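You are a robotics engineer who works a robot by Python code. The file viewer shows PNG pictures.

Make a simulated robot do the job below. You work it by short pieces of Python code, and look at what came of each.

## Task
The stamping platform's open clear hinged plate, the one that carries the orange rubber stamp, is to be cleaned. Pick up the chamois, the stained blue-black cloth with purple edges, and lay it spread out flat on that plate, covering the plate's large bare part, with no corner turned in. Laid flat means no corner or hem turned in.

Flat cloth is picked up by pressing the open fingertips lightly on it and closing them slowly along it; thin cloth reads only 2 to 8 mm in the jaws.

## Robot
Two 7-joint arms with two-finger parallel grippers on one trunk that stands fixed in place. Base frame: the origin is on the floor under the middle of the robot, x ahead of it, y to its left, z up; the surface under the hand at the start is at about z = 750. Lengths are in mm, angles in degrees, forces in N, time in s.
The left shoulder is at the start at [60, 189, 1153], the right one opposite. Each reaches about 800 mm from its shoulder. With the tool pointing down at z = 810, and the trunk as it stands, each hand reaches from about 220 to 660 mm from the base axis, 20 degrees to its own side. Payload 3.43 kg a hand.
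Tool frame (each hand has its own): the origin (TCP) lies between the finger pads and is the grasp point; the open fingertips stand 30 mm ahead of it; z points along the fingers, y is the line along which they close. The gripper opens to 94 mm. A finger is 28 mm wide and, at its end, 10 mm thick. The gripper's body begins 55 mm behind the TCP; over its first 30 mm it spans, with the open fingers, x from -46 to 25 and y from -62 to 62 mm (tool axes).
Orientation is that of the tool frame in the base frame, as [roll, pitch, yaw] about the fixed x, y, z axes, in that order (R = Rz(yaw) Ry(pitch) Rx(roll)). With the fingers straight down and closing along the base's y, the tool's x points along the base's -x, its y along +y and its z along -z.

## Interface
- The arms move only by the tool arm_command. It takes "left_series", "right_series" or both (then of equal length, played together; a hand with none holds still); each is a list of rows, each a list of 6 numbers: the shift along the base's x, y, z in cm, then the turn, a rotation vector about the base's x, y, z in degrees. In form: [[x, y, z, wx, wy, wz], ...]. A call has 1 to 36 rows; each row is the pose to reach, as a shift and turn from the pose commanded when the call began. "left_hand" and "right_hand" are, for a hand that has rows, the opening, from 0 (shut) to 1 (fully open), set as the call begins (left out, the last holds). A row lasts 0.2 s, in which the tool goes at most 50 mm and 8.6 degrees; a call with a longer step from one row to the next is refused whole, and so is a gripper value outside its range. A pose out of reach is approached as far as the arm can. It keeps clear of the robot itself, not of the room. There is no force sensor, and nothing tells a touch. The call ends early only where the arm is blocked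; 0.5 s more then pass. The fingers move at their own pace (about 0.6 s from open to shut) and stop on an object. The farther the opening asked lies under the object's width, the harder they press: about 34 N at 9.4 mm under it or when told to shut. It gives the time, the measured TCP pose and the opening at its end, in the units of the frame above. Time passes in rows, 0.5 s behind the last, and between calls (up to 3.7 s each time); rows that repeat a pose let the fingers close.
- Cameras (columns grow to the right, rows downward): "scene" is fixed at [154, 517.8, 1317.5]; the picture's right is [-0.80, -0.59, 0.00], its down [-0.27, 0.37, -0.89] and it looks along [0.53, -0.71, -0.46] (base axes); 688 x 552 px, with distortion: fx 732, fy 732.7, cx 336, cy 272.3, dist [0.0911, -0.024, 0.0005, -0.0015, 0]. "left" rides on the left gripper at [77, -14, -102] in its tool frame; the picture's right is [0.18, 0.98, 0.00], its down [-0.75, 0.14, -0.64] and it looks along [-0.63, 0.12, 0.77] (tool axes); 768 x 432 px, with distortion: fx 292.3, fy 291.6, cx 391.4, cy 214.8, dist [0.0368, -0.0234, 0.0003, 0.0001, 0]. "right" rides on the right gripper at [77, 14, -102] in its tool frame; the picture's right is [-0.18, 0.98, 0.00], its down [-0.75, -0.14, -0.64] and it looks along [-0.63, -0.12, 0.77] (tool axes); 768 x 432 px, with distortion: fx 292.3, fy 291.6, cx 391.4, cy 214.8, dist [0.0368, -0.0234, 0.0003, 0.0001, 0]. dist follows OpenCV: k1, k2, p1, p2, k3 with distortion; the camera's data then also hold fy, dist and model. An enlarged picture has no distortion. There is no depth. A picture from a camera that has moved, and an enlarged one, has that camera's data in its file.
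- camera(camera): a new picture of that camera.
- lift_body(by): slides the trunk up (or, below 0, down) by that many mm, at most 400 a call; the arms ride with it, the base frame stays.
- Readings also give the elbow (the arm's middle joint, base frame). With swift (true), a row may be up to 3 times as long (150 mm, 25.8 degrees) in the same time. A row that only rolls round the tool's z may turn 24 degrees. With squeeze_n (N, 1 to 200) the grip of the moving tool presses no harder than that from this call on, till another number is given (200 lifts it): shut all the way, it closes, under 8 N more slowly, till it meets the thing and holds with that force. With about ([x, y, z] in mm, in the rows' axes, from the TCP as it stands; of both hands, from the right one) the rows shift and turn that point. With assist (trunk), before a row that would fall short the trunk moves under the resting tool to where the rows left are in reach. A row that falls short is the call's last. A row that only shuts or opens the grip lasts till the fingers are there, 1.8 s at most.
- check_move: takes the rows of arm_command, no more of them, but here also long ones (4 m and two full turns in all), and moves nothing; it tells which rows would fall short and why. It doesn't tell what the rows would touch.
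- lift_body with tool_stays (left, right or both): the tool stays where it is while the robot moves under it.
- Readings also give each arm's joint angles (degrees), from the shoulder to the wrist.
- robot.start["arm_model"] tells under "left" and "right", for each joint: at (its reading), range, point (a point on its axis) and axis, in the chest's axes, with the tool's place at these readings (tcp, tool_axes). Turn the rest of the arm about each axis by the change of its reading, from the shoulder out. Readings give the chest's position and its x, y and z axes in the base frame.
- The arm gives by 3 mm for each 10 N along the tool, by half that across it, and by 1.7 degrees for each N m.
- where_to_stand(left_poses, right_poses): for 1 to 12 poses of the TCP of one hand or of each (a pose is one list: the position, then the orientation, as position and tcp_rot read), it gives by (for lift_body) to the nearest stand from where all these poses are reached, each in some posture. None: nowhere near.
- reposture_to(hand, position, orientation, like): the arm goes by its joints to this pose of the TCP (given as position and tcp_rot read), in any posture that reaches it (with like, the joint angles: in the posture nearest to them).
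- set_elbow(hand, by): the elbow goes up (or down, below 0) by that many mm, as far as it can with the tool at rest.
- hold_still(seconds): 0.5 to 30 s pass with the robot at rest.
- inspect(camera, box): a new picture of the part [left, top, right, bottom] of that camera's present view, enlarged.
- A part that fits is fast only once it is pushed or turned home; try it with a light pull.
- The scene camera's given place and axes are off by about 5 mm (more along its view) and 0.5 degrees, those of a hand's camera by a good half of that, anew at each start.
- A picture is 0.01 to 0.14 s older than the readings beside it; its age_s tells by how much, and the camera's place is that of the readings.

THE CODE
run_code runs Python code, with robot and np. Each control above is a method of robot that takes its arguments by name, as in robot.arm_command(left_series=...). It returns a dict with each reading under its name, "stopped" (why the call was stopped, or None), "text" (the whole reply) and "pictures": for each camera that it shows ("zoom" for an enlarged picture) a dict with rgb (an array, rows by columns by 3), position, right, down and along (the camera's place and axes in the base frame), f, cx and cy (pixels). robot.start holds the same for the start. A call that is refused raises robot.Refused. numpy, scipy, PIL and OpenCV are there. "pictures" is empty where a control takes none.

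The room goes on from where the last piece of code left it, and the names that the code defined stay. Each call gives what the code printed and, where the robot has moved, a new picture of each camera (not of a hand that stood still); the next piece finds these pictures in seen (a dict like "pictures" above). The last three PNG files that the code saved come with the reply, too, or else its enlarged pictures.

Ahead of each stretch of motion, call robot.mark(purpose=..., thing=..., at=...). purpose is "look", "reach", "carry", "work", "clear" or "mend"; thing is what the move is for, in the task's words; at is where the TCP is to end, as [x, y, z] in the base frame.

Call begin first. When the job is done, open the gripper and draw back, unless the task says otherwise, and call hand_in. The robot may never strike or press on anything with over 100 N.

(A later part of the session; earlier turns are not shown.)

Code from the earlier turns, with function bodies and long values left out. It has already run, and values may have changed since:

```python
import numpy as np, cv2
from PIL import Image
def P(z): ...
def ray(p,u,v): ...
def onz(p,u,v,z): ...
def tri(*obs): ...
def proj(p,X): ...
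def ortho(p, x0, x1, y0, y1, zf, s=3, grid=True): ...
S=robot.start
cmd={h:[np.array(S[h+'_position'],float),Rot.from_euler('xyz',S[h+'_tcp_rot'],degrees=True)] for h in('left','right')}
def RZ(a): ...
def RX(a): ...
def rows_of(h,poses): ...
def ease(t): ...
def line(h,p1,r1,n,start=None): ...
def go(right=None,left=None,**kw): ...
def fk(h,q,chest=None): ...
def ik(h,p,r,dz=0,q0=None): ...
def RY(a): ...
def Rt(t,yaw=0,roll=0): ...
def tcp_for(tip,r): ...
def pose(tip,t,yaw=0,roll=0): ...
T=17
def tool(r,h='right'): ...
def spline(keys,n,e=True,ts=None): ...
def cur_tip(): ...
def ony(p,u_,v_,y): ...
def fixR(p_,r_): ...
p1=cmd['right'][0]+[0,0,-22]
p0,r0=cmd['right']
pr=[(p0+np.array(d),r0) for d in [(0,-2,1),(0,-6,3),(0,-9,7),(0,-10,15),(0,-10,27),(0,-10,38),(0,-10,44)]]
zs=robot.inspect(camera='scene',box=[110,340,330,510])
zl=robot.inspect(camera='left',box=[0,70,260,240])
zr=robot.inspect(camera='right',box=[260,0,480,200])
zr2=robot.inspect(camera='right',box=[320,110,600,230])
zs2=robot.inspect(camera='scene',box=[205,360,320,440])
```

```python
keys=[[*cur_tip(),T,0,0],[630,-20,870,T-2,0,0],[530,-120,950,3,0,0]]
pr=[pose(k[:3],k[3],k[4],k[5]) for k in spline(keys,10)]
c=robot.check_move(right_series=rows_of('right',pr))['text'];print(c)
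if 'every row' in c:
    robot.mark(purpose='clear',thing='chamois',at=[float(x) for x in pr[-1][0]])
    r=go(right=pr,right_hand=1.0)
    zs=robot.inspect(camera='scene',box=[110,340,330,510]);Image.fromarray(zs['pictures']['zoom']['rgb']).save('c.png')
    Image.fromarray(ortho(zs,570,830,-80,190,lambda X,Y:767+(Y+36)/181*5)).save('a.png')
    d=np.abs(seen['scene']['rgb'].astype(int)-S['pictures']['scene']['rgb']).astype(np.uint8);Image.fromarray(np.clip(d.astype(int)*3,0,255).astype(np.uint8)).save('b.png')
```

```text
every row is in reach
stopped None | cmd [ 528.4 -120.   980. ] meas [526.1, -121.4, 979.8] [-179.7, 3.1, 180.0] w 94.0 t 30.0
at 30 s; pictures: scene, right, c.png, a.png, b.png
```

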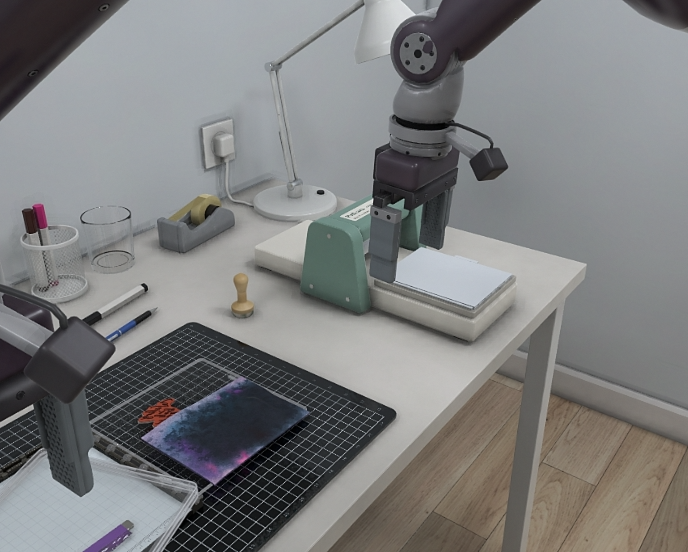

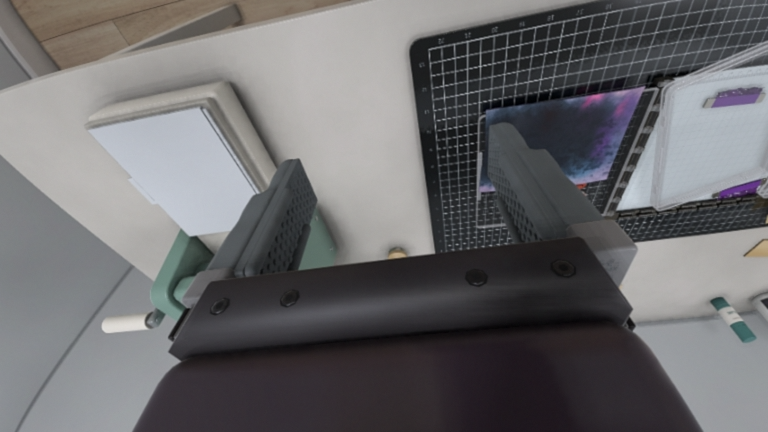

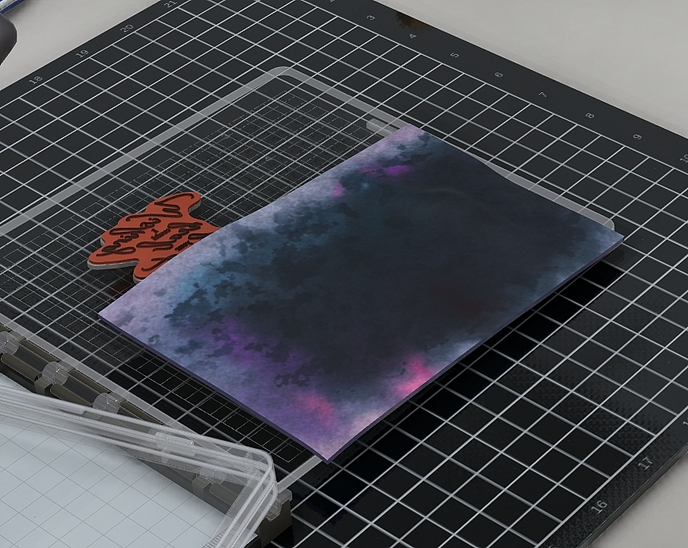

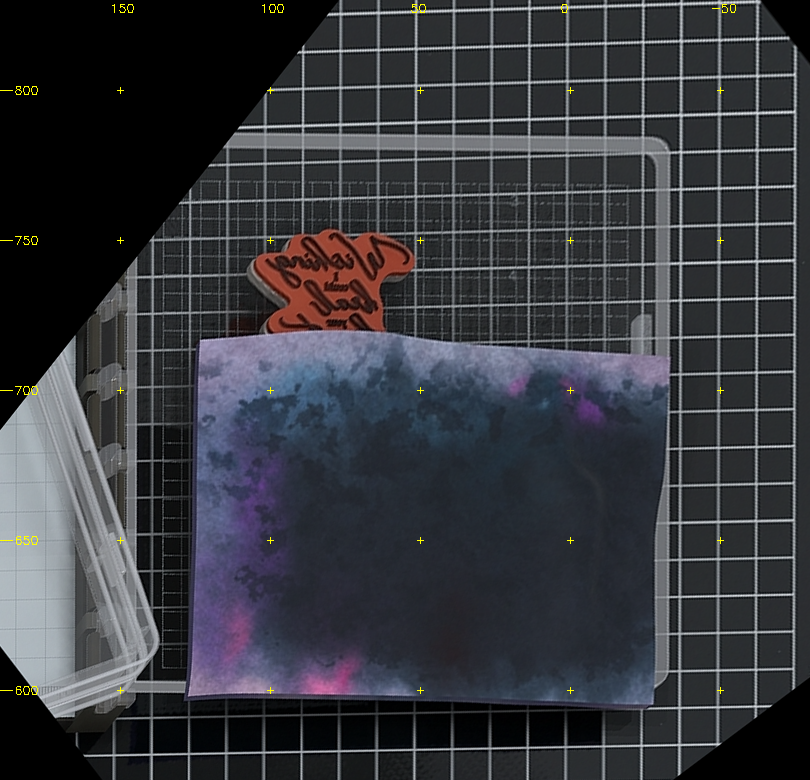

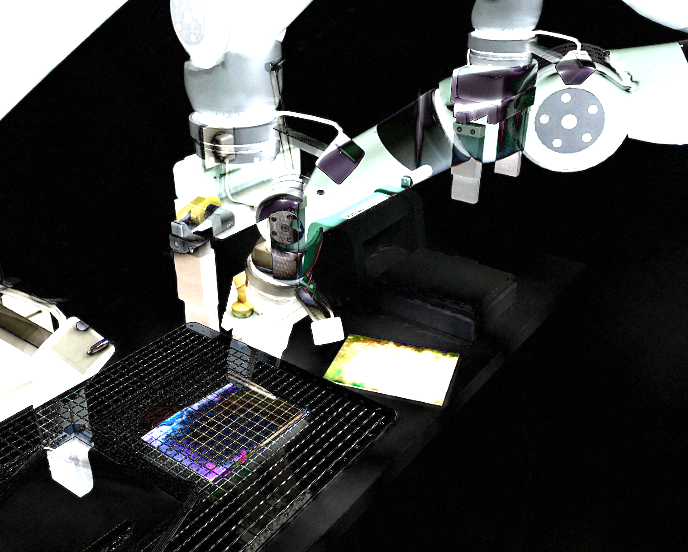

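Request:
hand_in()

```text
Handed in.
```

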